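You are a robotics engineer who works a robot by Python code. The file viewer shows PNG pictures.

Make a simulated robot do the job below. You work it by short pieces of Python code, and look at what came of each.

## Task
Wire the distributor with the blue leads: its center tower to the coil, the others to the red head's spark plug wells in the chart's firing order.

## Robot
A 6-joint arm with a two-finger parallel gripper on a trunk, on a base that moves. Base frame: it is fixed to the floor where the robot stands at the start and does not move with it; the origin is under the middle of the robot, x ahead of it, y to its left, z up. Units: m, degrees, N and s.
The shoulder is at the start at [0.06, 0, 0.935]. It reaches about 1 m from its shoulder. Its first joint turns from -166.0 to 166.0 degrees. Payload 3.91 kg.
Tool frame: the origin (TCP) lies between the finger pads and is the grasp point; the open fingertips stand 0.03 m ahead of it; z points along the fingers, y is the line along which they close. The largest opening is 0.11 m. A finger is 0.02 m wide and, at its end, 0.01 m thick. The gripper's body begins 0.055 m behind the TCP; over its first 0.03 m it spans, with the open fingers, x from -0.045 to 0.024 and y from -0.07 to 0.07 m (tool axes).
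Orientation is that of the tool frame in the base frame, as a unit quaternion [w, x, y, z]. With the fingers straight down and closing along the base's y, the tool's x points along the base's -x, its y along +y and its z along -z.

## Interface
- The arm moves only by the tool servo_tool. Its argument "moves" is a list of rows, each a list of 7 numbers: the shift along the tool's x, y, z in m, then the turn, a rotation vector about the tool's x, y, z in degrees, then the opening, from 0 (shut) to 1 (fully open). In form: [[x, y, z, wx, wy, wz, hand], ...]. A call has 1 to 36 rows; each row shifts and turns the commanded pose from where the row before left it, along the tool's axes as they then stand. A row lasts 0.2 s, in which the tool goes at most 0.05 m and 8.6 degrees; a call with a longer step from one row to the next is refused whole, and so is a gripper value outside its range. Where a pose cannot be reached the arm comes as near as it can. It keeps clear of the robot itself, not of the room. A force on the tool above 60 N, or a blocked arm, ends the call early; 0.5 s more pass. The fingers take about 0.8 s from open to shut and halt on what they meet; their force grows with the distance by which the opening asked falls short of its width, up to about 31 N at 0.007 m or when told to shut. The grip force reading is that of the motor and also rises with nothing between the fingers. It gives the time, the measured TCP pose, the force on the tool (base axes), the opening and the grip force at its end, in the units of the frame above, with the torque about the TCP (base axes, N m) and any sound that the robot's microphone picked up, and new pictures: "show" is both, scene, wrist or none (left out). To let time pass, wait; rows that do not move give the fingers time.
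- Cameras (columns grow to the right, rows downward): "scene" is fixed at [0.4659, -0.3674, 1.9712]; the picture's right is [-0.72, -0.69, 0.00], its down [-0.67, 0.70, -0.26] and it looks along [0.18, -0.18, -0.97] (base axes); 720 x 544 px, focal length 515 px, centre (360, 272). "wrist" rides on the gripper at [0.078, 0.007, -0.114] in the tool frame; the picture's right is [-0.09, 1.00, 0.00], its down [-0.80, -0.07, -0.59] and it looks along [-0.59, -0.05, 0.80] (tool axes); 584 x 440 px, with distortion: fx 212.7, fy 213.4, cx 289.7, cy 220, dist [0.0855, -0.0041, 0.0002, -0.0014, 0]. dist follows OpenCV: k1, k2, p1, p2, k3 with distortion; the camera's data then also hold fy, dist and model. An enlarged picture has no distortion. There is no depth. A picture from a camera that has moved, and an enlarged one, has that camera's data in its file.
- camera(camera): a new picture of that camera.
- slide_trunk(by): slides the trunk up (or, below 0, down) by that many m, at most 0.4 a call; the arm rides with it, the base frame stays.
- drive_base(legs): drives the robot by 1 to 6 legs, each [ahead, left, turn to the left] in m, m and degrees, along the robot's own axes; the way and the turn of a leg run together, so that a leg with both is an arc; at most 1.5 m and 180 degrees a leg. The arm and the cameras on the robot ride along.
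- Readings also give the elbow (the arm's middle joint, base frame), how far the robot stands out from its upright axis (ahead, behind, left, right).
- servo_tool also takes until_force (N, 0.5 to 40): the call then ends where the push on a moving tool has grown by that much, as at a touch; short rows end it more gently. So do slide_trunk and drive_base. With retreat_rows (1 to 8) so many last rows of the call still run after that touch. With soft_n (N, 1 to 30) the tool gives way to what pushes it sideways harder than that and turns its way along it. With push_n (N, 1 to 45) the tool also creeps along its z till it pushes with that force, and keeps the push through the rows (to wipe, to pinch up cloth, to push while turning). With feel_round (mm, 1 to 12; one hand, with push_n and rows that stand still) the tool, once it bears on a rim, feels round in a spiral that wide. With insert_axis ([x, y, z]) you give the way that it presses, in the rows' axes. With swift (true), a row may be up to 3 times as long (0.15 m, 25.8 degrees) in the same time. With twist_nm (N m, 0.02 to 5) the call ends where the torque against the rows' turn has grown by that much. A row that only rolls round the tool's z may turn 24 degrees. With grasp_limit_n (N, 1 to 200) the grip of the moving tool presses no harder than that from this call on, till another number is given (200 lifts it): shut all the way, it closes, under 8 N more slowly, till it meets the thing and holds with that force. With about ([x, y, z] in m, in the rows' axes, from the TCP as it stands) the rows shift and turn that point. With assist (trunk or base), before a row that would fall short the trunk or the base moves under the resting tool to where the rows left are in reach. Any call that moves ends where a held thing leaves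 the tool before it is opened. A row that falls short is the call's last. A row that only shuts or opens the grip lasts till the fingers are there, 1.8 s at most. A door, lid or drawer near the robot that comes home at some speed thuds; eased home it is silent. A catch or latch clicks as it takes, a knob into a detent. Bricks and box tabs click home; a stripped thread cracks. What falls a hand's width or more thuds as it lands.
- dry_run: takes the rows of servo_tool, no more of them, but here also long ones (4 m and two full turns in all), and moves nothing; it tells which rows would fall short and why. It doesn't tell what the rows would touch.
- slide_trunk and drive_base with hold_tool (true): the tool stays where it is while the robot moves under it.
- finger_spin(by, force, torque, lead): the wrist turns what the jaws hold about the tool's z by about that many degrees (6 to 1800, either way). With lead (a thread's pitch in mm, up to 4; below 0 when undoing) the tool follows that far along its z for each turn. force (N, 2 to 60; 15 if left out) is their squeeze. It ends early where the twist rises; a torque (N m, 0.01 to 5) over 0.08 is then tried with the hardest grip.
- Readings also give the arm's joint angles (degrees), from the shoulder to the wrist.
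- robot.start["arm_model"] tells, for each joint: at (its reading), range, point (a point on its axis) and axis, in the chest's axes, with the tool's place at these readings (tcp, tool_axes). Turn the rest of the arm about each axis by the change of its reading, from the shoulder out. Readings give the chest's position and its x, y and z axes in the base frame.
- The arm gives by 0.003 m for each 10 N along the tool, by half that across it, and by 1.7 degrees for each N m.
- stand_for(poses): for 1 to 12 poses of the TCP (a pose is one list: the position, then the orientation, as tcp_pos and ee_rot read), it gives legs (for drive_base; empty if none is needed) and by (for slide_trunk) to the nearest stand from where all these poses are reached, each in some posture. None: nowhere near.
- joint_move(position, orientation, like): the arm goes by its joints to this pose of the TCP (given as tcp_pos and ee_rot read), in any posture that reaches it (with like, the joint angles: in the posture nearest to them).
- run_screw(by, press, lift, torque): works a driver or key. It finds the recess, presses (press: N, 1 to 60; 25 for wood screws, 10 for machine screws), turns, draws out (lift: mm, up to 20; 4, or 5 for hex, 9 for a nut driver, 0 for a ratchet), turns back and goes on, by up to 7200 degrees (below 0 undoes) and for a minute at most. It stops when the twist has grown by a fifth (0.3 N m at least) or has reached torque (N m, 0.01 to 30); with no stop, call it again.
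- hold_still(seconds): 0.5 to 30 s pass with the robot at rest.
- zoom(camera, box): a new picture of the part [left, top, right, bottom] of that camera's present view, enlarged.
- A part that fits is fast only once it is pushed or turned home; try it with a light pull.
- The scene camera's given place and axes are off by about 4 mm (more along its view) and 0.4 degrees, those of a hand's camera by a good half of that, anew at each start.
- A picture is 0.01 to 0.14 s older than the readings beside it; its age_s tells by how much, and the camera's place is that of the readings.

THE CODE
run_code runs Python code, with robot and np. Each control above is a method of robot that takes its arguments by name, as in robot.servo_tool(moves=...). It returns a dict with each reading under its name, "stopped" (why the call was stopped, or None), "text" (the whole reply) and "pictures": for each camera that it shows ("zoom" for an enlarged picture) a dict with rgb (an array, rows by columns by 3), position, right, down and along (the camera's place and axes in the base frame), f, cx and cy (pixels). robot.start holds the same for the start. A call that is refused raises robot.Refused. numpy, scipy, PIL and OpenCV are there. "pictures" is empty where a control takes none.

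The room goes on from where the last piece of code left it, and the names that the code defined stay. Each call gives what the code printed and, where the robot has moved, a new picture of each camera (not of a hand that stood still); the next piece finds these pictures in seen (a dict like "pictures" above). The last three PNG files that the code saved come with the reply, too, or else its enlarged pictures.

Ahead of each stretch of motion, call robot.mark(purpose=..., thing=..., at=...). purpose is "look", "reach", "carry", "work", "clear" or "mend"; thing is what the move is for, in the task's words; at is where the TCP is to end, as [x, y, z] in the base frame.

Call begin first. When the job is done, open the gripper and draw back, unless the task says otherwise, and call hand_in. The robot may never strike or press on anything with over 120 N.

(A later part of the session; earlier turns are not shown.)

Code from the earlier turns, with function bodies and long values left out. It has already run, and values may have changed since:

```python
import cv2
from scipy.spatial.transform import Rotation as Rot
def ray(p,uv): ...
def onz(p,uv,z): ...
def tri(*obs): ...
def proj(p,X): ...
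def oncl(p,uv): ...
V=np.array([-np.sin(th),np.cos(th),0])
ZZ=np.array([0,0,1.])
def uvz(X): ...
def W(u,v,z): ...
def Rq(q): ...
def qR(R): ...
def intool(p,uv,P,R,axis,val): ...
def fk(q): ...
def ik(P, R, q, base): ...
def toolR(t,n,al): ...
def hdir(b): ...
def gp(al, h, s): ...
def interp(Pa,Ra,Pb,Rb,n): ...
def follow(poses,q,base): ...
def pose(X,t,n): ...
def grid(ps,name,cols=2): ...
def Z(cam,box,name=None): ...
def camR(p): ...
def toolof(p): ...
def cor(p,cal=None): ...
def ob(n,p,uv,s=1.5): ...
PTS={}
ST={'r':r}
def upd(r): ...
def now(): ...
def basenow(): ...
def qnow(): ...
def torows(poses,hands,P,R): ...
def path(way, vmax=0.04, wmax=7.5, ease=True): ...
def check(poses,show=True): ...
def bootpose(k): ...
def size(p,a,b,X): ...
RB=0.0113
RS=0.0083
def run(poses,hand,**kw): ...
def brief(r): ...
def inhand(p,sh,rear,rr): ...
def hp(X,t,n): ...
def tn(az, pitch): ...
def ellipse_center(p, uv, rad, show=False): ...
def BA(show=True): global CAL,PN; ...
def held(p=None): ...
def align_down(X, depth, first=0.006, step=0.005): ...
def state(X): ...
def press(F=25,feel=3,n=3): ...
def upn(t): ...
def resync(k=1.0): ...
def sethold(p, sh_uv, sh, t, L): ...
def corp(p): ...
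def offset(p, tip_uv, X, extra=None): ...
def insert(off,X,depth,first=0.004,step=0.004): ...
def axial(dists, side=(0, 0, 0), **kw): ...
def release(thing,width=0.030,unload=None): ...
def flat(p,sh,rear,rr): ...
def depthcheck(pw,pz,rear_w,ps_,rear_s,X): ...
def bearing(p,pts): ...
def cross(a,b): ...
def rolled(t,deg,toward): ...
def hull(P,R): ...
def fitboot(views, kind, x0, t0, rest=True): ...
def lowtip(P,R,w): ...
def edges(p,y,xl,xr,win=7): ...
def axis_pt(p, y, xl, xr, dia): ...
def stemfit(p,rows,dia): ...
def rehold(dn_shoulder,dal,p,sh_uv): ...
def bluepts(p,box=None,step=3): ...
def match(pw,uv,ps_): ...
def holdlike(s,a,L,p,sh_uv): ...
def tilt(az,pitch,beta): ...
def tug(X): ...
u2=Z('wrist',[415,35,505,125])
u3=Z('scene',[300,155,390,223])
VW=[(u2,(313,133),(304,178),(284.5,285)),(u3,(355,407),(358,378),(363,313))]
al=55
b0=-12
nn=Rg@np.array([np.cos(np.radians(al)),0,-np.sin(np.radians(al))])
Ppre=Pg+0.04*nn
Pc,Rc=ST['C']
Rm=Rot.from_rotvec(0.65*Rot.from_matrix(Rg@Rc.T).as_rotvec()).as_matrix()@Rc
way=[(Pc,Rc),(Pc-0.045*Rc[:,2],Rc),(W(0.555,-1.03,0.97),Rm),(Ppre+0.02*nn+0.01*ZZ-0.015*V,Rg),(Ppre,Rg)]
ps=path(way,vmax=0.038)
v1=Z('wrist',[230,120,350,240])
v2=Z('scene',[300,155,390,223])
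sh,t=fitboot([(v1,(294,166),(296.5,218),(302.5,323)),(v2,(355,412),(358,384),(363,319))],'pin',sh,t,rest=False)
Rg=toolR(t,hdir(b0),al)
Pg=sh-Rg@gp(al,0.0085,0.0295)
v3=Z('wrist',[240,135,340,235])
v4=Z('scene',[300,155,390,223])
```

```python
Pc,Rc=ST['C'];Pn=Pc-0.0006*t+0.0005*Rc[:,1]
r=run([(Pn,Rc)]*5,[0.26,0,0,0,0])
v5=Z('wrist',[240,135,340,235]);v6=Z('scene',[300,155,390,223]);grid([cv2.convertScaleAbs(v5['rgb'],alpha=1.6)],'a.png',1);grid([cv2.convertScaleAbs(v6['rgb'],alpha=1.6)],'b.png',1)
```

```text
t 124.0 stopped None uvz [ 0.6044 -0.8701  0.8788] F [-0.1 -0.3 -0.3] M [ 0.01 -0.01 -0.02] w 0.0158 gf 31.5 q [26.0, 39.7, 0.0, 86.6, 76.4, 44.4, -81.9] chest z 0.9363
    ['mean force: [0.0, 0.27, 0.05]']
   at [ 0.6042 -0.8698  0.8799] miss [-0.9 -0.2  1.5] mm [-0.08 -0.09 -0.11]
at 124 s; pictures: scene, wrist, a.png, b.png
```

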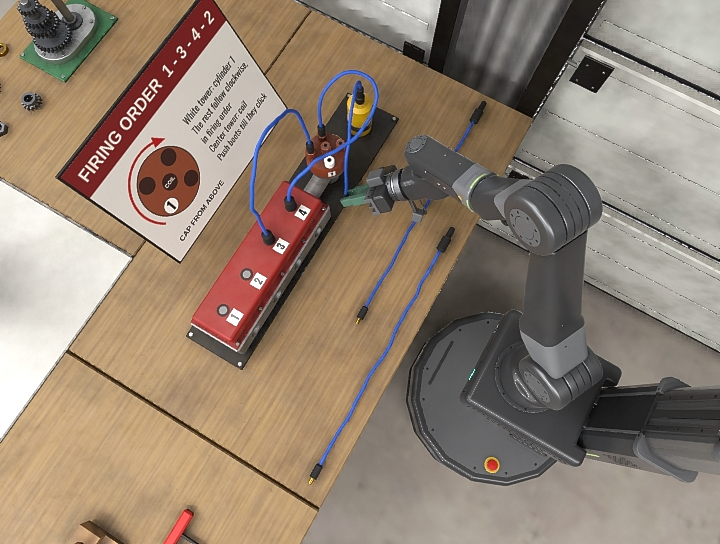

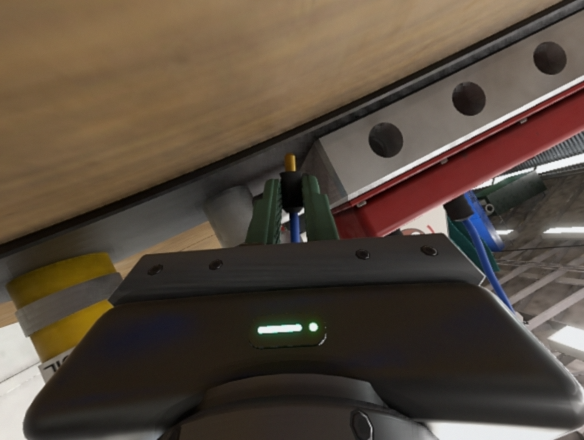

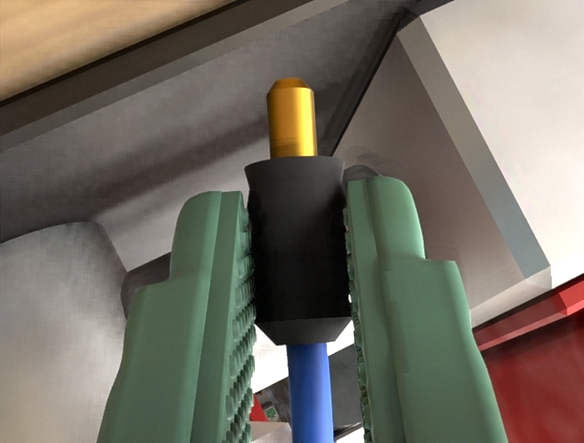

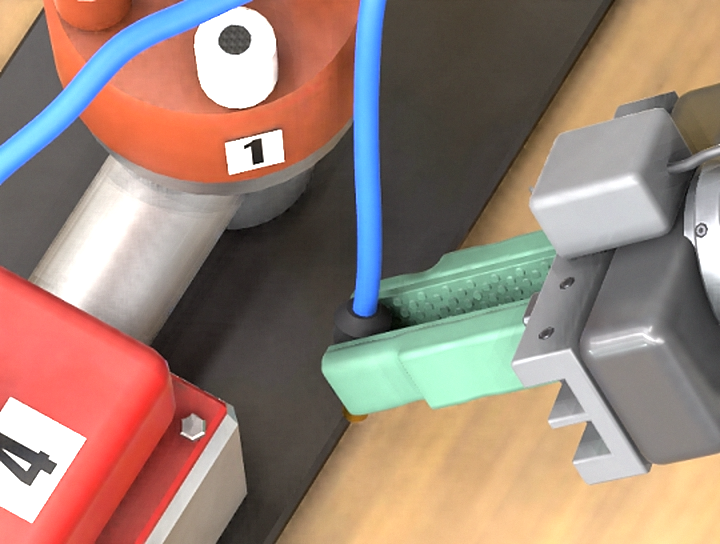

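```python
holdlike([0.0115,0,0.0351],55.0,0.013,v5,(294.5,164))
X=PTS['tc'];be=-6;resync(0.5)
way=[ST['C'],hp(W(0.60,-0.868,0.925),*tilt(72,74,-12)),hp(W(0.615,-0.895,0.988),*tilt(72,86,-9)),hp(W(0.668,-0.909,0.995),*tn(be,90)),hp(X+0.021*ZZ,*tn(be,90))]
ps=path(way,vmax=0.028,wmax=5);o=check(ps)
robot.mark(purpose='carry',thing='blue coil lead, pin boot to the centre tower',at=hp(X,*tn(be,90))[0].round(3).tolist())
r=run(ps,0);state(X)
x1=Z('wrist',[240,105,340,205]);x2=Z('scene',[285,100,375,168]);grid([x1],'a.png',1);grid([x2],'b.png',1)
```

```text
hold [0.0116 0.0007 0.0352] alpha 55.0 tip clearance 0.0043 depth 0.0082
rows 11 qend [ 17.  31.  75.  44.  28. -55.] min [ 17.  23.  75.  44.  28. -81.] max [ 26.  38.  90.  76.  43. -55.] step [2. 4. 3. 5. 3. 5.] err 0.0001
t 126.8 stopped None uvz [ 0.6773 -0.9111  1.018 ] F [ 0.1  0.2 -0.5] M [ 0.04 -0.02 -0.01] w 0.0158 gf 31.0 q [17.2, 31.1, 0.0, 75.1, 44.2, 28.2, -54.8] chest z 0.9363
   at [ 0.6775 -0.9097  1.0195] miss [-0.6  0.8  0.8] mm [-0.04 -0.2  -0.15]
   shoulder rel socket mm [-0.5  0.8 21.8] tip [-0.5  0.8  8.8] axis [ 0.0037 -0.0014 -1.    ]
at 127 s; pictures: scene, wrist, a.png, b.png
```

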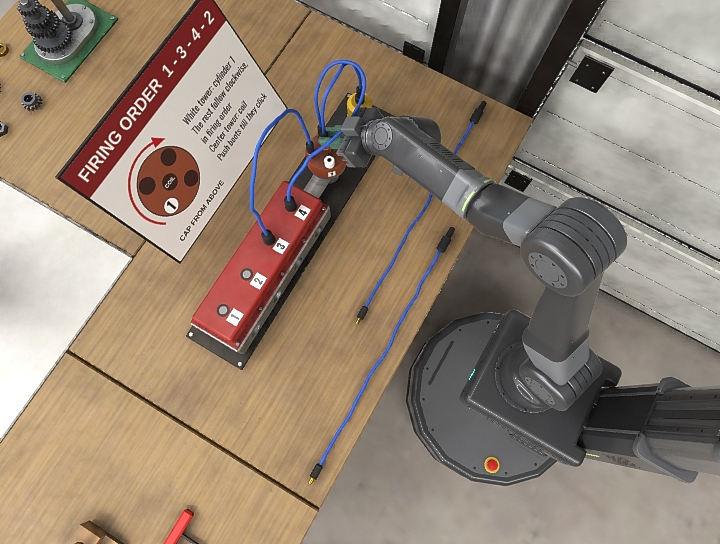

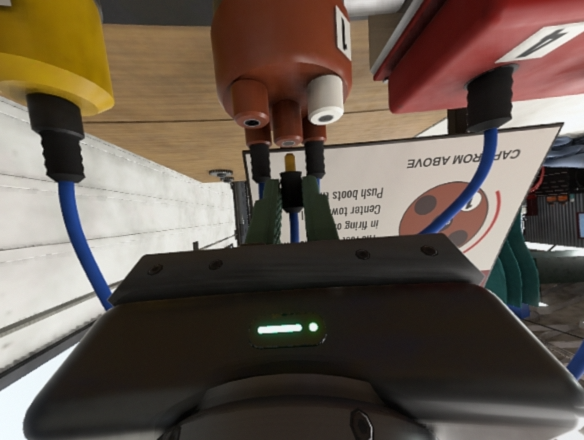

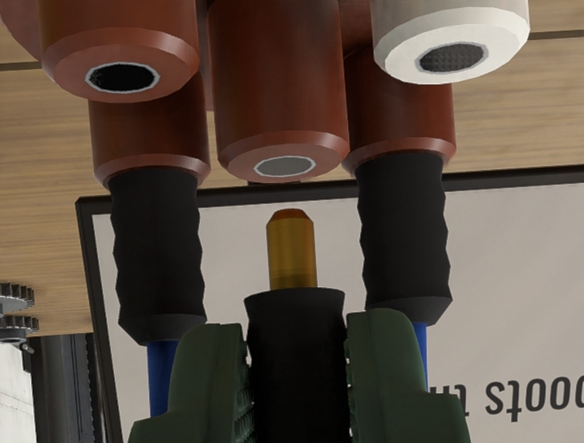

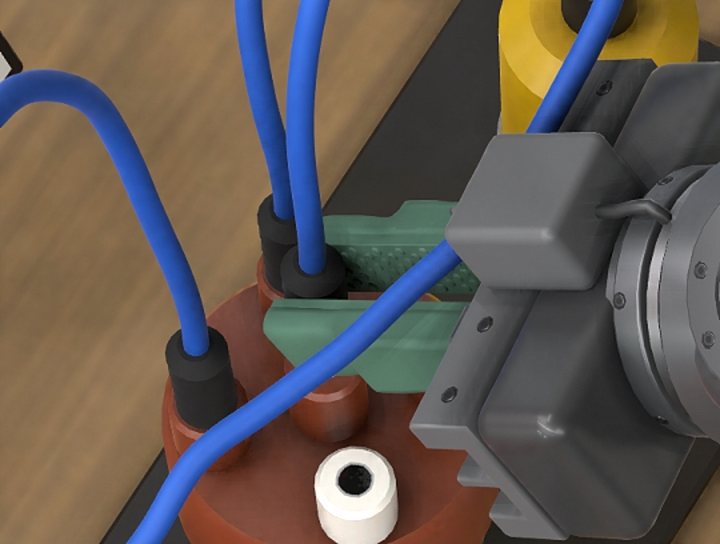

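```python
for k,uv,rad in [('tc',(283,166),(29,10,-2)),('t2',(122,77),(36,15,0))]:
    e=ellipse_center(x1,uv,rad);print(k,e[0],e[2]);ob(k,x1,e[0],1.2)
ob('t1',x1,(452,58.5),1.5)
BA(['t1','t2','tc']);X=PTS['tc'];state(X)
off=offset(x1,(289,214),X)
dc=depthcheck(x1,v5,(304.5,319),x2,(313,269),X)
```

```text
tc [284.7762 166.4815] 72
t2 [122.2579  77.8014] 72
t1 [ 0.6765 -0.8841  0.9621] sd [0.4 0.5 0.4]
t2 [ 0.6768 -0.9308  0.9621] sd [0.4 0.5 0.4]
tc [ 0.7001 -0.9073  0.9681] sd [0.4 0.5 0.4]
cal {'scene': array([ 0.0013,  0.0001, -0.0068, -0.0005,  0.0044, -0.0074]), 'wrist': array([-0.0009,  0.001 , -0.0008,  0.0014, -0.003 ,  0.0055])} cost 30.8 303
pose noise rms [0.3157 0.2428 0.1874 0.7975 1.199  0.4517]
big residuals mm [('Cbn', 'wrist', array([ 0.8, -1.5])), ('Cpn', 'wrist', array([-1.3, -0.3])), ('Bpn', 'wrist', array([-1. , -0.8])), ('Eps', 'scene', array([ 0.2, -0.9])), ('D2r', 'scene', array([-0.3,  1.1])), ('t2', 'wrist', array([ 1.3, -0.1])), ('tc', 'wrist', array([-1.2,  0.1])), ('fing', '', array([-1.2,  0.5])), ('fing', '', array([-1.2,  0.9])), ('fing', '', array([-1.1,  0.1]))]
   shoulder rel socket mm [-0.5  0.6 21.7] tip [-0.5  0.6  8.7] axis [ 0.0037 -0.0014 -1.    ]
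tip rel socket mm [-0.64  0.07  8.01]
rear by two views [ 0.4  -0.5  47.51] [0.0003 0.0003]
at 127 s; pictures: none, as the robot has not moved
```

```python
off=off+W(0.0005,0,0)
robot.mark(purpose='work',thing='blue coil lead, push pin boot into the centre tower',at=hp(X,*tn(be,90))[0].round(3).tolist())
r=run(insert(off,X,-0.007,step=0.003),0,until_force=24);state(X)
x3=Z('wrist',[240,125,340,225]);grid([x3],'a.png',1)
```

```text
t 129.2 stopped None uvz [ 0.6775 -0.911   0.997 ] F [-1.2  0.4 12. ] M [ 0.05 -0.3   0.06] w 0.0158 gf 30.9 q [17.8, 32.7, 0.0, 76.3, 49.9, 26.3, -61.1] chest z 0.935
    ['heard: snap']
   at [ 0.677  -0.9101  0.9966] miss [-1.3  0.6  5.8] mm [ 0.1  -1.   -0.22]
   shoulder rel socket mm [-0.7  0.2 -0.9] tip [ -0.5   0.2 -13.9] axis [ 0.0141 -0.0009 -0.9999]
at 129 s; pictures: scene, wrist, a.png
```

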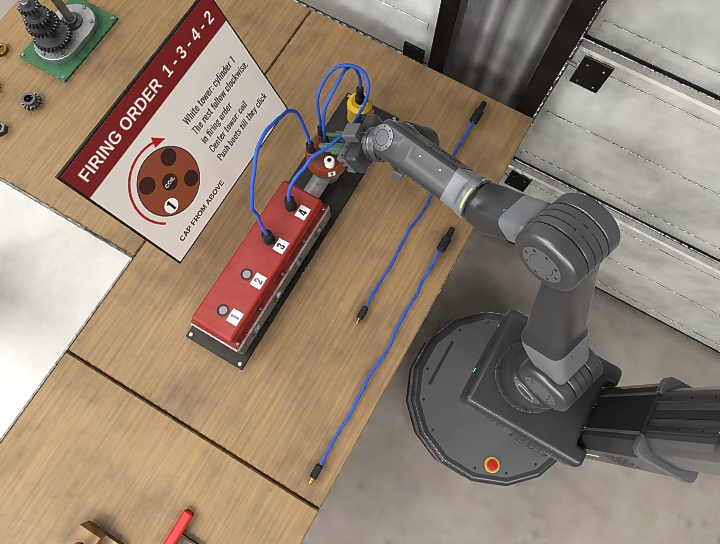

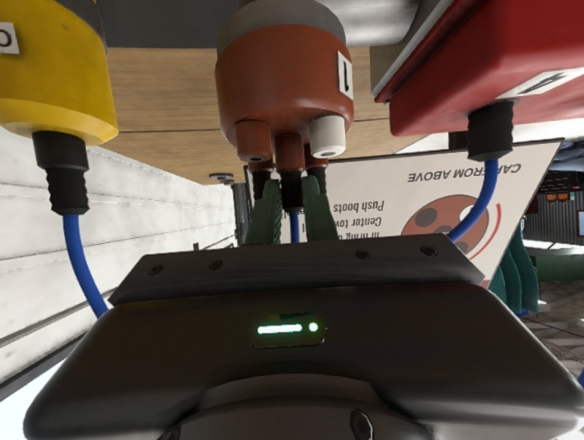

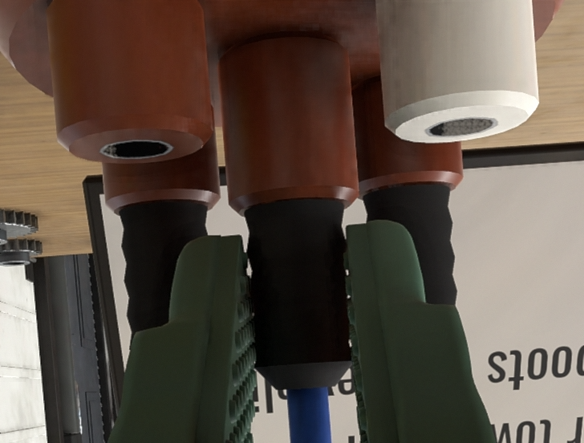

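```python
r=tug(X)
y0=Z('scene',[310,270,410,345]);grid([y0],'b.png',1)
```

```text
t 130.6 stopped None uvz [ 0.6779 -0.9111  0.9974] F [ 1.   1.1 -2.7] M [-0.01 -0.03 -0.02] w 0.0158 gf 31.3 q [17.6, 32.6, 0.0, 76.2, 48.0, 26.9, -59.1] chest z 0.9348
    ['mean force: [0.29, 1.13, -0.96]']
   shoulder rel socket mm [ 0.3  0.3 -0.2] tip [  0.3   0.3 -13.2] axis [ 0.0002  0.0015 -1.    ]
at 131 s; pictures: scene, wrist, b.png
```

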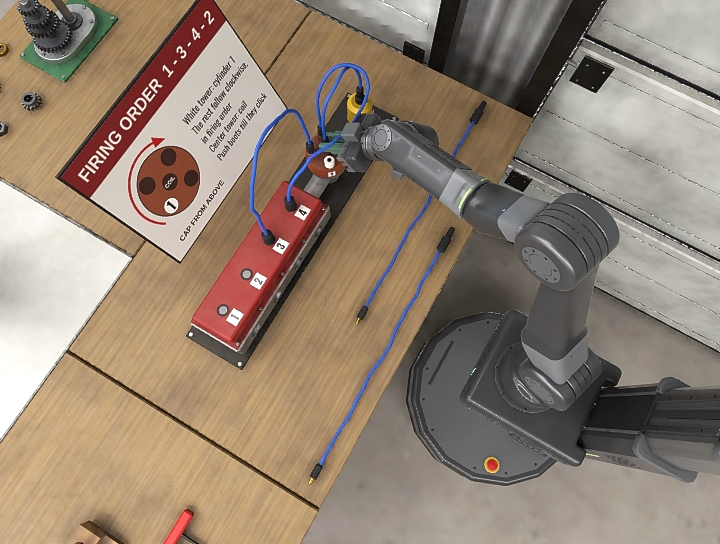

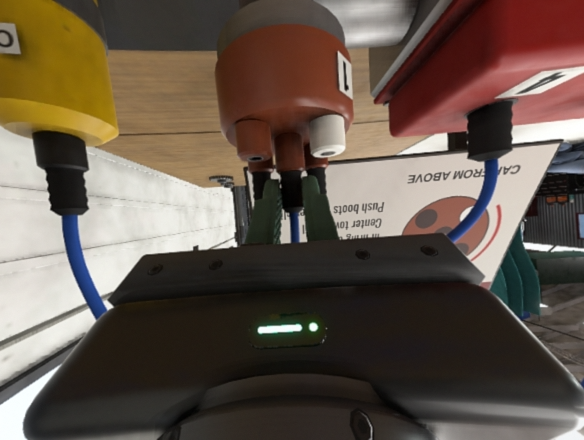

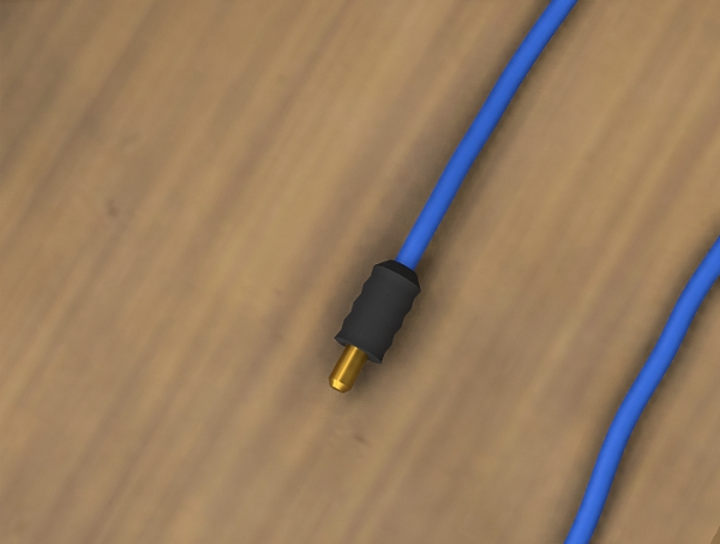

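```python
r=axial([-0.001,-0.0012,0,0],until_force=5);state(X)
def tug(X):
    F0=max(ST['r']['wrist_force'][2],0);tot=(F0+6.5)/2000
    n=4;r=axial([-tot/n]*n+[0,0],until_force=5);state(X);return r
```

```text
t 131.8 stopped stopped in row 3: the force on the tool changed by as much as was asked; the commanded pose now lies on the row's line, as far along as the tool got uvz [ 0.6781 -0.911   0.9981] F [ 0.7  0.9 -2.8] M [0.01 0.01 0.03] w 0.0158 gf 31.0 q [17.5, 32.6, 0.0, 75.9, 47.0, 27.2, -58.1] chest z 0.9349
    ["stopped in row 3: the force on the tool changed by as much as was asked; the commanded pose now lies on the row's line, as far along as the tool got"]
   shoulder rel socket mm [-1.5 -0.1 -0. ] tip [ -1.5  -0.  -13. ] axis [-0.0063  0.0024 -1.    ]
at 132 s; pictures: scene, wrist
```

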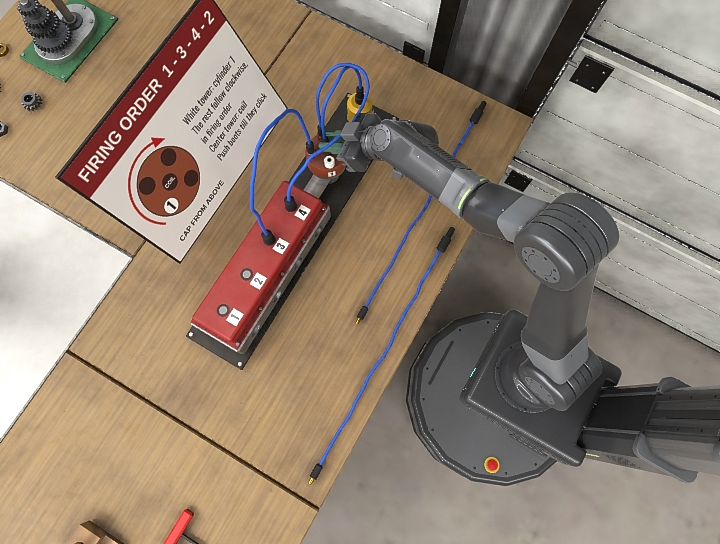

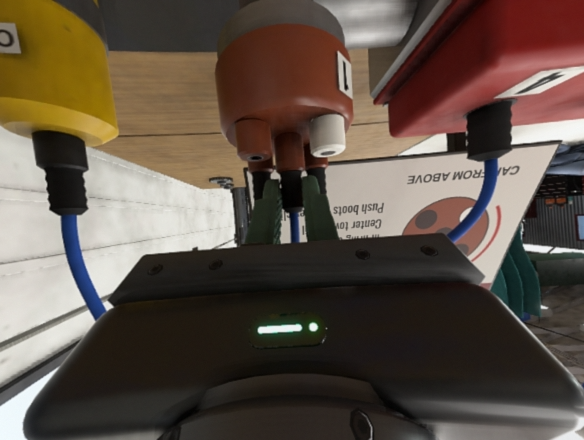

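```python
sh,t=flat(y0,(359,350.5),(398,276),RS)
al=55
Rg=toolR(t,ZZ,al);Pg=sh-Rg@gp(al,0.0068,0.0295);Ppre=Pg+0.045*ZZ-0.008*t
release('pin boot in the centre tower',0.024)
Pc,Rc=ST['C']
way=[(Pc,Rc),(Pc+0.05*hdir(be)+0.006*ZZ,Rc),(Pc+0.115*hdir(be)+0.008*ZZ,toolR(*tn(be+2,82),55)),(W(0.49,-0.83,0.98),toolR(*tn(25,40),55)),(W(0.458,-0.72,0.935),toolR(*tn(72,8),55)),(Ppre,Rg)]
ps=path(way,vmax=0.034);o=check(ps)
robot.mark(purpose='reach',thing='blue lead for cylinder 2, pin boot',at=Pg.round(3).tolist())
r=run(ps,np.interp(np.arange(len(ps)),[0,4,6],[0.218,0.218,0.29]))
y1=Z('wrist',[225,115,365,235]);y2=Z('scene',[245,50,435,225]);grid([y1],'a.png',1);grid([y2],'b.png',1)
```

```text
shoulder [ 0.4557 -0.6386  0.8273] beta 87.1 len 0.0267
t 132.7 stopped None uvz [ 0.6767 -0.9105  0.995 ] F [-0.5  0.3  0.3] M [-0.01 -0.03  0.03] w 0.0238 gf 0.0 q [17.6, 32.7, 0.0, 75.9, 47.2, 27.2, -58.3] chest z 0.9349
rows 22 qend [ 1. 29. 94. 39. 66. 66.] min [  1.  18.  78.  -3.  28. -64.] max [22. 31. 94. 52. 80. 66.] step [ 3.  3.  4. 14.  6. 16.] err 0.0001
t 138.1 stopped None uvz [ 0.4591 -0.677   0.8943] F [ 0.3 -0.7  0.4] M [-0.02 -0.03 -0.02] w 0.0318 gf 0.1 q [1.1, 28.9, 0.0, 94.4, 38.8, 65.4, 66.4] chest z 0.9348
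   at [ 0.4574 -0.677   0.8937] miss [-0.2 -0.9 -2.1] mm [ 0.08 -0.25  0.15]
at 138 s; pictures: scene, wrist, a.png, b.png
```

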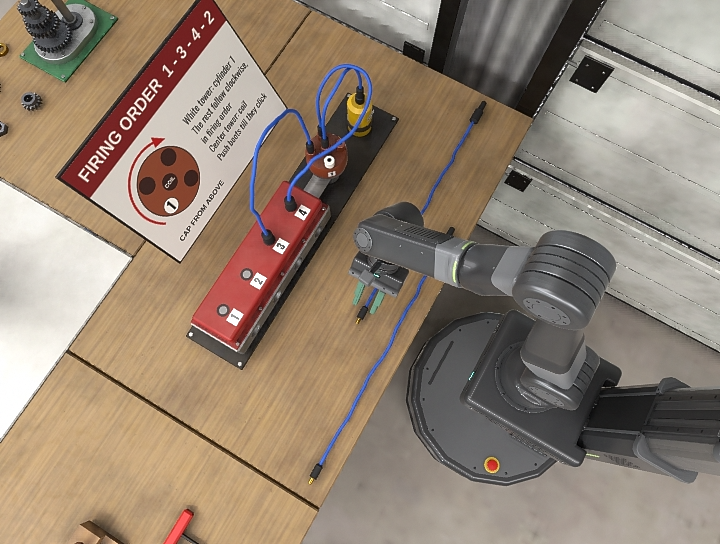

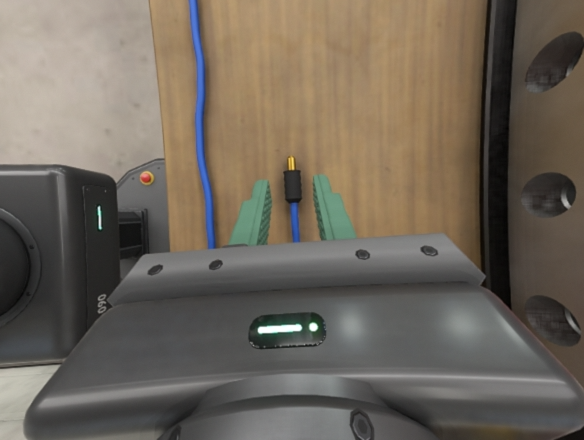

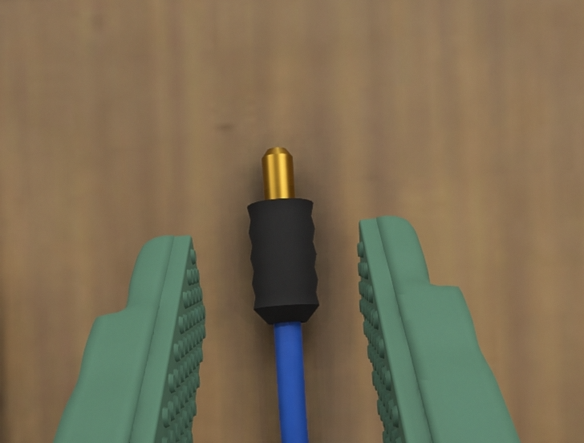

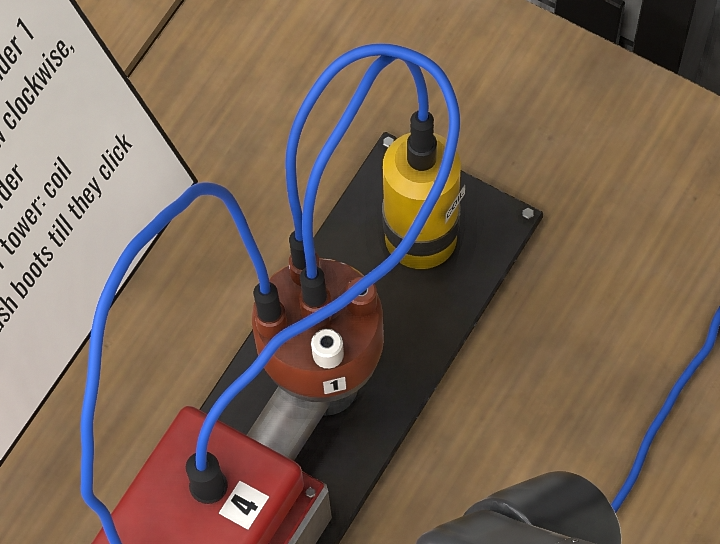

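```python
sh2,t2=flat(y1,(280,203.5),(286.5,306.5),RS)
t=(t+2*t2);t/=np.linalg.norm(t);sh=(sh+sh2)/2
resync(0.7)
Rg=toolR(t,ZZ,al);Pg=sh-Rg@gp(al,0.0068,0.0298)
r=run(path([ST['C'],(Pg,Rg)],vmax=0.018),0.28)
y3=Z('wrist',[240,135,340,235]);grid([y3],'a.png',1);print(proj(cor(y3),sh),proj(cor(y3),sh-0.027*t))
```

```text
shoulder [ 0.4558 -0.6375  0.8273] beta 88.0 len 0.0262
t 139.5 stopped None uvz [ 0.4568 -0.6672  0.8516] F [-0.5  0.6  1.1] M [-0.01 -0.02  0.01] w 0.0318 gf 0.2 q [0.0, 33.4, 0.0, 96.2, 41.5, 59.9, 62.5] chest z 0.9348
   at [ 0.4573 -0.6677  0.8535] miss [0.3 0.1 2.7] mm [ 0.04 -0.01 -0.26]
[290.1935 169.0877] [301.823  325.9064]
at 140 s; pictures: scene, wrist, a.png
```

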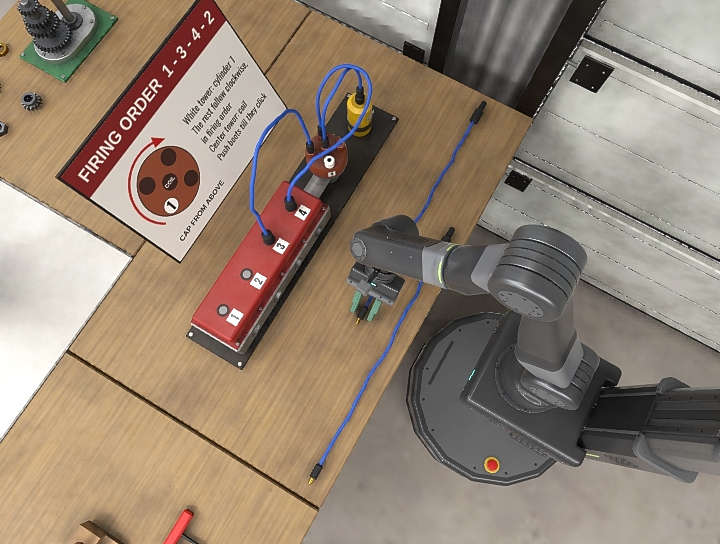

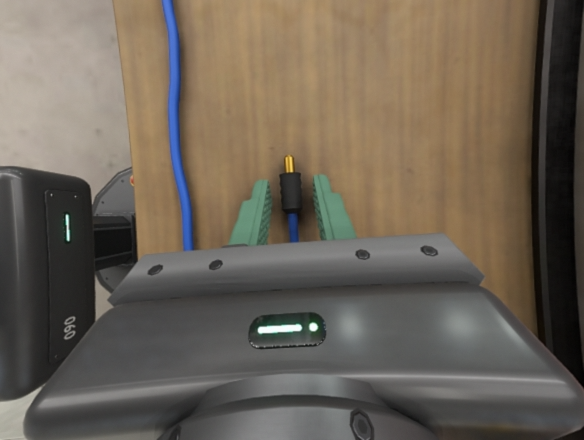

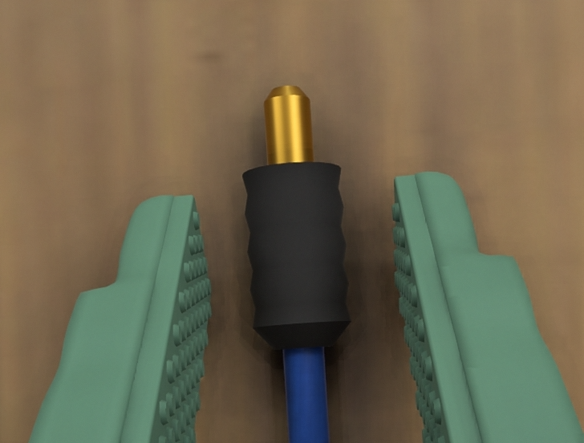

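```python
Pc,Rc=ST['C'];Pn=Pc-0.0004*t-0.0005*Rc[:,1]-0.0012*ZZ
r=run([(Pn,Rc)]*5,[0.26,0,0,0,0])
y4=Z('wrist',[240,135,340,235]);grid([y4],'a.png',1)
```

```text
t 141.0 stopped None uvz [ 0.4558 -0.6688  0.8505] F [-0.1  0.5  0.4] M [0.01 0.04 0.03] w 0.0147 gf 31.1 q [0.2, 33.5, 0.0, 96.3, 41.5, 59.8, 62.3] chest z 0.9348
    ['mean force: [-0.43, -0.24, -0.24]']
   at [ 0.4559 -0.6679  0.8504] miss [-0.6  0.4  0.8] mm [ 0.17 -0.08 -0.2 ]
at 141 s; pictures: scene, wrist, a.png
```

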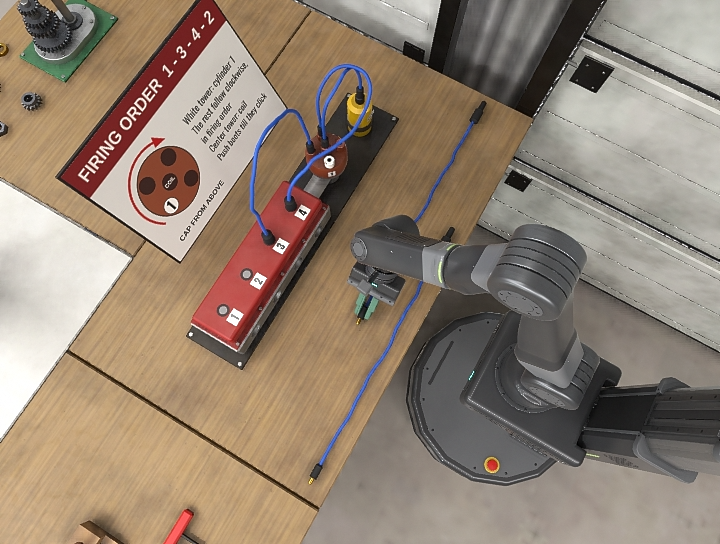

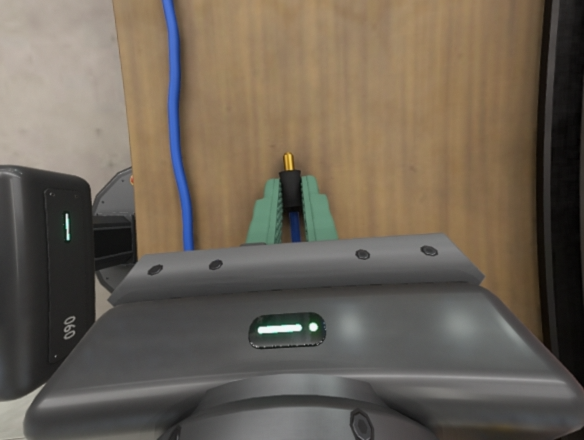

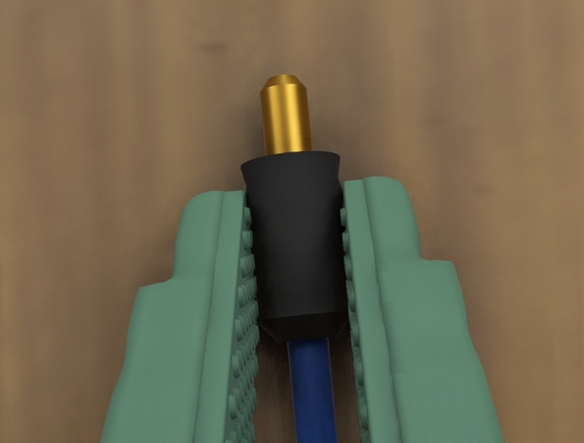

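```python
holdlike([0.011,0,0.0357],55.2,0.013,y4,(290.5,160))
X=PTS['t2'];be=-12;resync(0.5)
way=[ST['C'],hp(W(0.457,-0.635,0.90),*tn(88,8)),hp(W(0.468,-0.665,0.995),*tn(78,26)),hp(W(0.53,-0.82,1.01),*tn(38,52)),hp(W(0.60,-0.912,0.99),*tn(-2,76)),hp(X+0.026*ZZ+0.02*hdir(be),*tn(be,89)),hp(X+0.021*ZZ,*tn(be,90))]
ps=path(way,vmax=0.036);o=check(ps)
robot.mark(purpose='carry',thing='blue lead for cylinder 2, pin boot to its distributor tower',at=hp(X,*tn(be,90))[0].round(3).tolist())
r=run(ps,0);state(X)
y5=Z('wrist',[240,105,340,205]);y6=Z('scene',[295,100,385,168]);grid([y5],'a.png',1);grid([y6],'b.png',1)
```

```text
hold [0.0119 0.     0.0363] alpha 55.2 tip clearance 0.0051 depth 0.0073
rows 23 qend [ 24.  31.  75.  53.  37. -69.] min [-12.  18.  75. -12.  36. -69.] max [24. 31. 96. 53. 80. 88.] step [ 4.  4.  4. 14.  5. 18.] err 0.0
t 146.8 stopped None uvz [ 0.6514 -0.936   1.0154] F [-0.4  0.4 -0.6] M [0.   0.01 0.02] w 0.0146 gf 31.0 q [23.6, 31.1, 0.0, 74.7, 52.7, 37.6, -68.7] chest z 0.9348
   at [ 0.6525 -0.9345  1.0142] miss [-1.7  1.1  0.6] mm [-0.22  0.07  0.14]
   shoulder rel socket mm [-1.8  1.3 21.5] tip [-1.8  1.3  8.5] axis [-0.002   0.0039 -1.    ]
at 147 s; pictures: scene, wrist, a.png, b.png
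```

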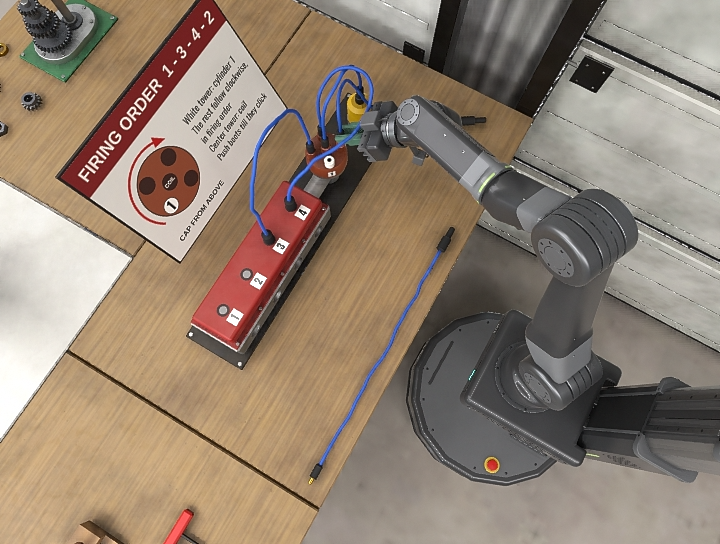

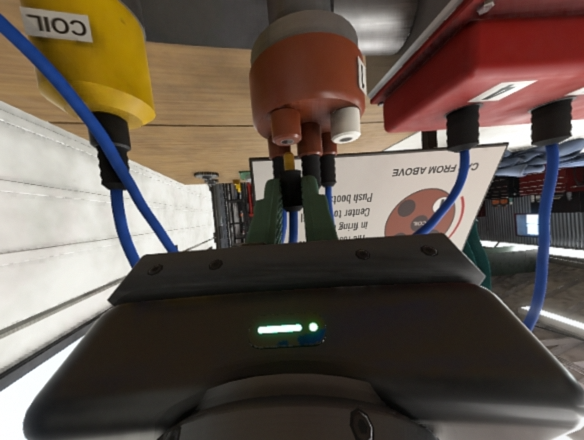

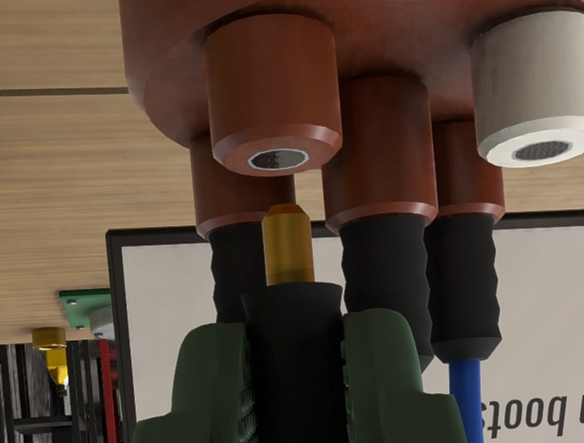

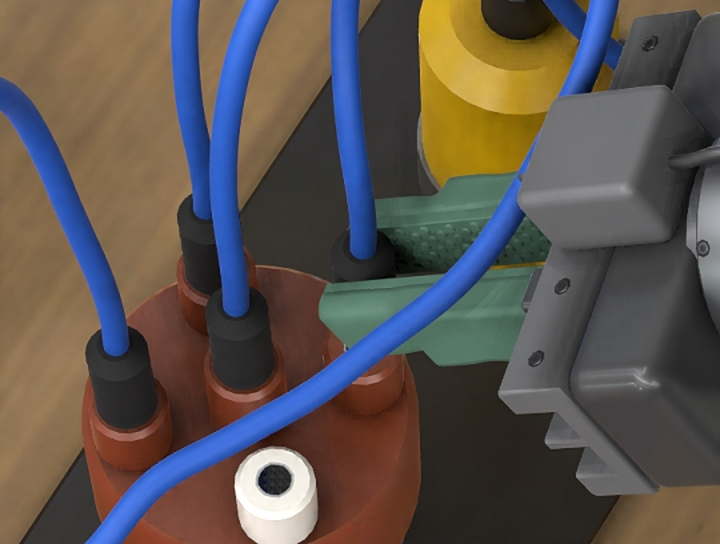

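```python
e=ellipse_center(y5,(278,159),(29,10,-4));print(e[0],e[2]);ob('t2',y5,e[0],1.2)
ob('t1',y5,(542,151),1.5)
BA(['t1','t2']);X=PTS['t2'];state(X)
off=offset(y5,(286,209),X)
dc=depthcheck(y5,y4,(305,315),y6,(363,254),X)
```

```text
[278.2976 159.5025] 72
t1 [ 0.6764 -0.8839  0.962 ] sd [0.4 0.5 0.4]
t2 [ 0.6768 -0.9305  0.962 ] sd [0.4 0.4 0.4]
cal {'scene': array([ 0.0011,  0.0003, -0.0064, -0.0004,  0.0045, -0.0075]), 'wrist': array([-0.0009,  0.0009, -0.0007,  0.0013, -0.0031,  0.0056])} cost 33.1 313
pose noise rms [0.3853 0.2804 0.1939 0.8628 1.1871 0.4453]
big residuals mm [('Cbn', 'wrist', array([ 1. , -1.6])), ('Cpn', 'wrist', array([-1.3, -0.3])), ('Bpn', 'wrist', array([-1. , -0.8])), ('Eps', 'scene', array([ 0.2, -0.9])), ('D2r', 'scene', array([-0.3,  1.1])), ('t2', 'wrist', array([ 1.3, -0.1])), ('tc', 'wrist', array([-1.2,  0.1])), ('fing', '', array([-1.2,  0.5])), ('fing', '', array([-1.1,  0.9])), ('fing', '', array([-1.1,  0.1]))]
   shoulder rel socket mm [-1.8  1.  21.6] tip [-1.8  1.1  8.6] axis [-0.002   0.0039 -1.    ]
tip rel socket mm [-1.68  0.42  8.68]
rear by two views [-1.7  -0.06 48.64] [0.0004 0.0004]
at 147 s; pictures: none, as the robot has not moved
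```

```python
robot.mark(purpose='work',thing='blue lead, push pin boot into the tower for cylinder 2',at=hp(X,*tn(be,90))[0].round(3).tolist())
r=run(insert(off,X,-0.007,step=0.003),0,until_force=24);state(X)
y7=Z('wrist',[240,125,340,225]);grid([y7],'a.png',1)
```

```text
t 149.4 stopped None uvz [ 0.6535 -0.9363  0.9902] F [-0.3  4.5 14.3] M [ 0.15 -0.19  0.1 ] w 0.0146 gf 30.9 q [24.3, 33.2, 0.0, 75.8, 57.9, 36.0, -75.0] chest z 0.9346
    ['heard: snap']
   at [ 0.6537 -0.9359  0.9922] miss [-2.2 -0.   7.3] mm [-0.34 -0.88  0.06]
   shoulder rel socket mm [-0.1 -0.3  0.1] tip [  0.1  -0.3 -12.9] axis [ 0.0161  0.0035 -0.9999]
at 149 s; pictures: scene, wrist, a.png
```

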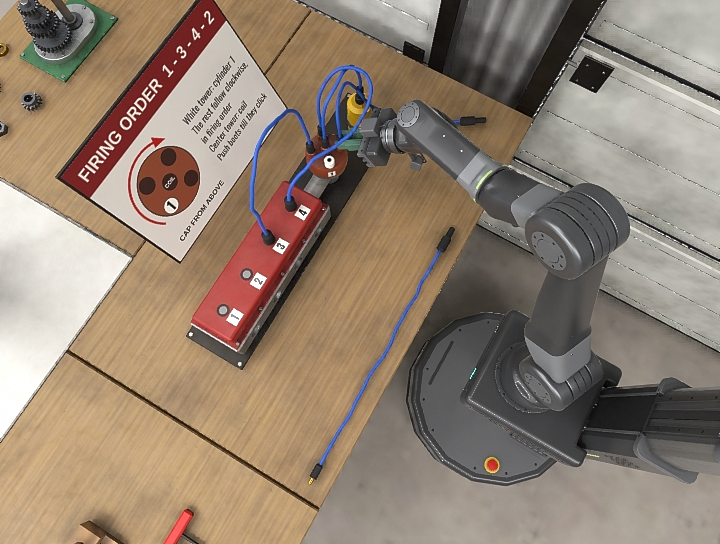

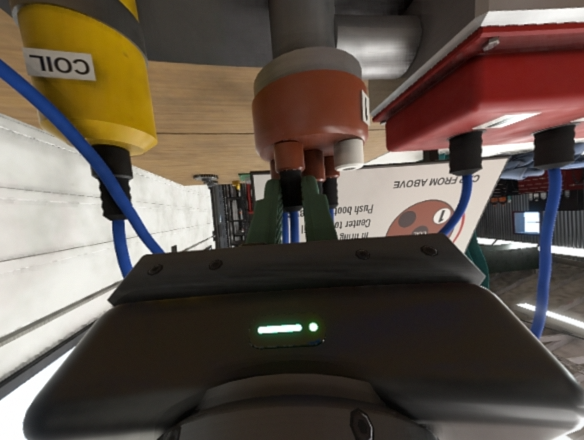

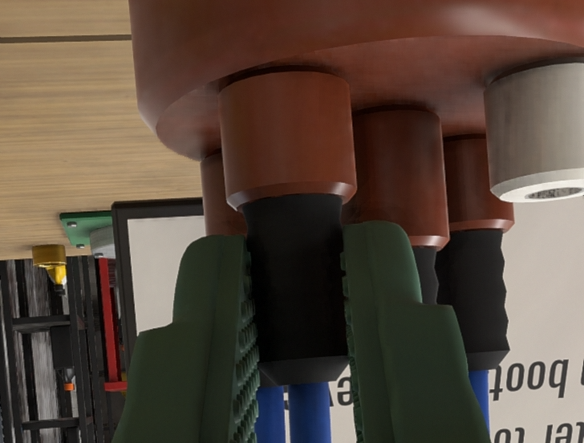

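```python
r=tug(X)
y8=Z('scene',[425,88,515,156]);grid([y8],'b.png',1)
```

```text
t 151.0 stopped stopped in row 5: the force on the tool changed by as much as was asked; the commanded pose now lies on the row's line, as far along as the tool got uvz [ 0.6539 -0.9363  0.9905] F [ 0.7  1.2 -0.7] M [ 0.01 -0.01  0.  ] w 0.0146 gf 30.9 q [23.9, 32.9, 0.0, 75.8, 56.4, 36.1, -73.4] chest z 0.9353
    ["stopped in row 5: the force on the tool changed by as much as was asked; the commanded pose now lies on the row's line, as far along as the tool got"]
   shoulder rel socket mm [ 0.4  0.7 -0.3] tip [  0.5   0.7 -13.3] axis [ 0.0042  0.0013 -1.    ]
at 151 s; pictures: scene, wrist, b.png
```

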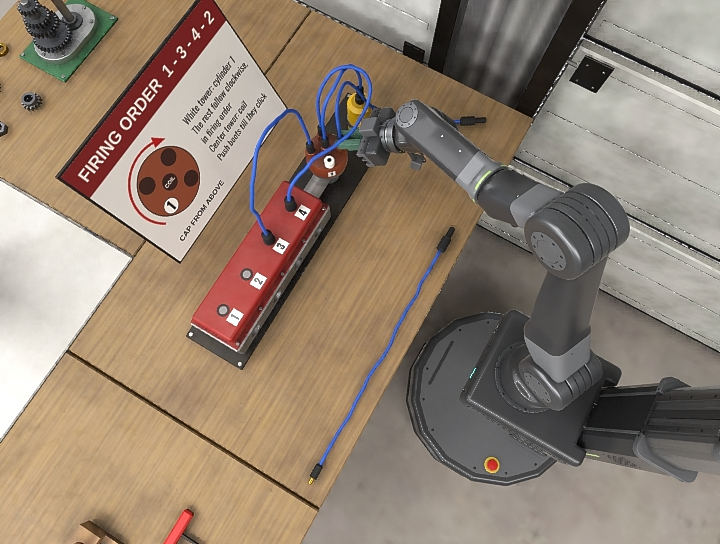

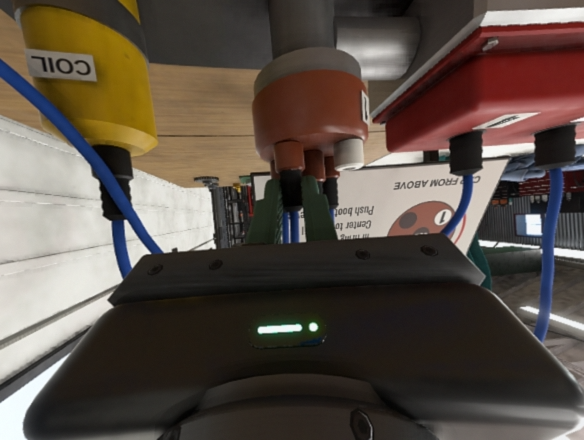

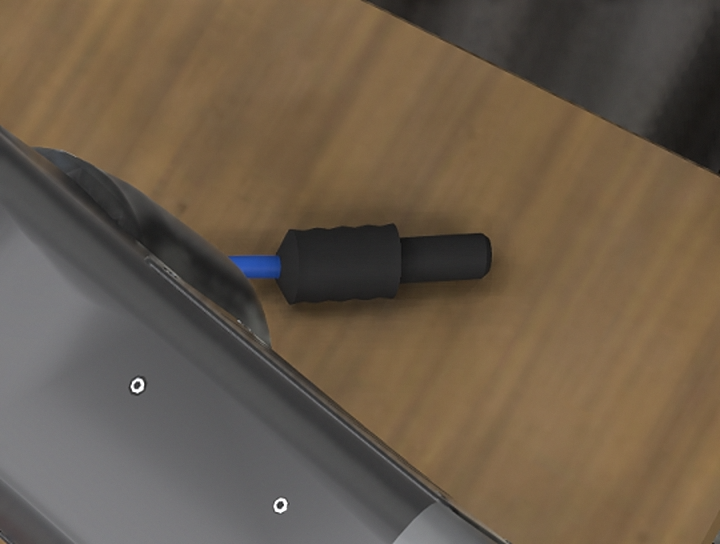

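```python
VC=(y8,(487,256),(397,261),(290,267))
sh,t=fitboot([VC],'big',W(0.44,-1.23,0.8303),hdir(-30))
sh_f,t_f=flat(y8,(397,261),(290,267),RB)
if abs(t[2])<0.1:sh,t=sh_f,t_f
al=55
Rg=toolR(t,upn(t),al);Pg=sh-Rg@gp(al,0.0095,0.0305);print('wall',hull(Pg,Rg)[:,1].min())
Ppre=Pg+0.05*ZZ-0.006*t
release('pin boot in the tower for cylinder 2',0.024)
Pc,Rc=ST['C']
way=[(Pc,Rc),(Pc+0.045*hdir(be)+0.005*ZZ,Rc),(Pc+0.10*hdir(be)+0.008*ZZ,toolR(*tn(be,82),55)),(W(0.47,-1.06,1.0),toolR(*tn(-22,45),55)),(W(0.455,-1.175,0.96),toolR(*tn(-30,12),55)),(Ppre,Rg)]
ps=path(way,vmax=0.036);o=check(ps);print(min(hull(*p)[:,1].min() for p in ps))
robot.mark(purpose='reach',thing='blue lead for cylinder 2, plug boot',at=Pg.round(3).tolist())
r=run(ps,np.interp(np.arange(len(ps)),[0,4,7],[0.218,0.218,0.34]))
aa1=Z('wrist',[225,115,365,235]);grid([aa1],'a.png',1)
```

```text
shoulder [ 0.4604 -1.2131  0.8323] pitch -3.6 beta -32.0 res [-0.   1.9 -0.1 -2.   0.1  1.1 -0.1  0. ]
shoulder [ 0.4599 -1.2148  0.8303] beta -34.1 len 0.0337
wall -1.254072933660969
t 151.8 stopped None uvz [ 0.6536 -0.9367  0.9906] F [ 0.7 -0.3 -0.3] M [-0.   -0.02  0.01] w 0.0238 gf 0.1 q [24.0, 32.9, 0.0, 75.7, 56.4, 36.2, -73.3] chest z 0.9353
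    ['mean force: [0.56, 0.81, -0.09]']
rows 17 qend [ 31.  57.  53. -32.  86. -59.] min [ 25.  23.  53. -32.  37. -78.] max [ 35.  57.  85.  59.  86. -58.] step [ 2.  5.  4. 11.  6.  8.] err 0.0
-1.2507098272593737
t 155.7 stopped None uvz [ 0.4905 -1.1947  0.8983] F [ 0.2 -0.4  0.3] M [-0.   -0.01  0.01] w 0.038 gf 0.1 q [31.1, 57.1, 0.0, 53.4, -31.5, 86.3, -58.7] chest z 0.9357
   at [ 0.4917 -1.193   0.8989] miss [ 1.6  1.3 -2.2] mm [-0.13 -0.02 -0.1 ]
at 156 s; pictures: scene, wrist, a.png
```

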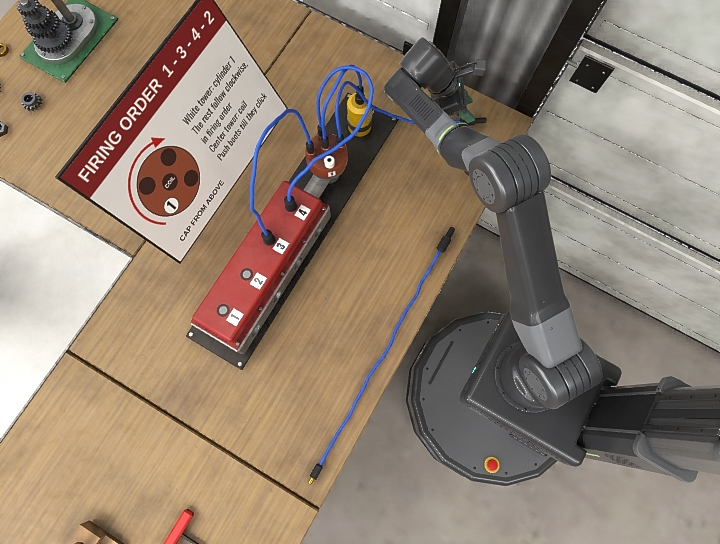

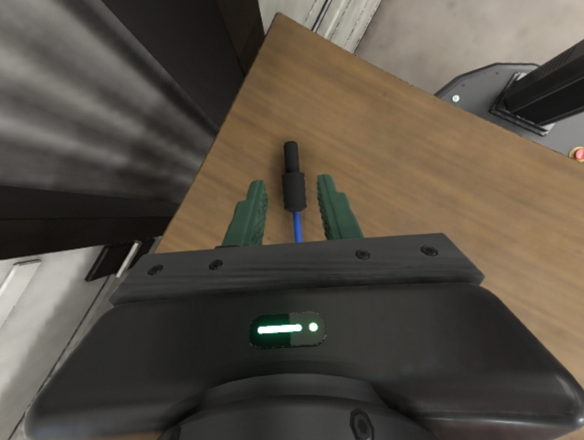

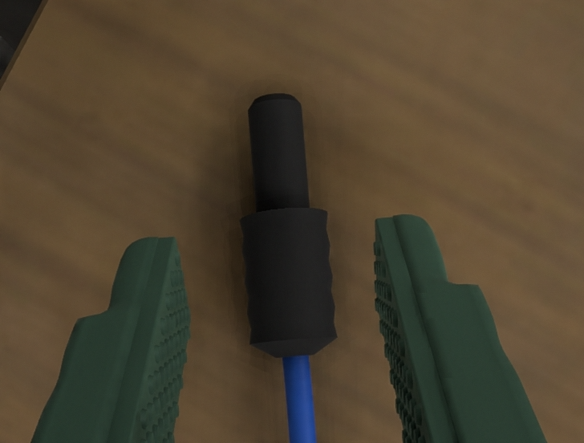

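```python
sh_,t_=fitboot([VC,(aa1,(274.5,99),(283.5,215),(293,340.5))],'big',sh,t)
sh2,t2=flat(aa1,(283.5,215),(293,340.5),RB)
t=(t+2*t2);t/=np.linalg.norm(t);sh=(sh+2*sh2)/3
resync(0.7)
Rg=toolR(t,ZZ,al);Pg=sh-Rg@gp(al,0.0097,0.0305)
r=run(path([ST['C'],(Pg,Rg)],vmax=0.018),0.33)
aa2=Z('wrist',[225,115,365,235]);grid([aa2],'a.png',1);print(proj(cor(aa2),sh),proj(cor(aa2),sh-0.032*t))
```

```text
shoulder [ 0.4605 -1.2127  0.8324] pitch -2.3 beta -33.4 res [-0.   1.3 -0.3 -2.7  0.6  0.9  1.2  0.1 -1.4 -0.4 -0.2 -1.2 -0.2  1.4]
shoulder [ 0.4602 -1.2128  0.8303] beta -34.0 len 0.0324
t 157.0 stopped None uvz [ 0.4845 -1.1984  0.8534] F [ 0.3 -0.1  0. ] M [-0.03 -0.    0.02] w 0.0358 gf 0.1 q [31.7, 59.8, 0.0, 56.4, -32.1, 81.3, -56.0] chest z 0.9357
   at [ 0.4859 -1.1967  0.8528] miss [ 0.5 -0.3  1.9] mm [ 0.09  0.07 -0.06]
[274.8925 204.4253] [287.0906 363.7164]
at 157 s; pictures: scene, wrist, a.png
```

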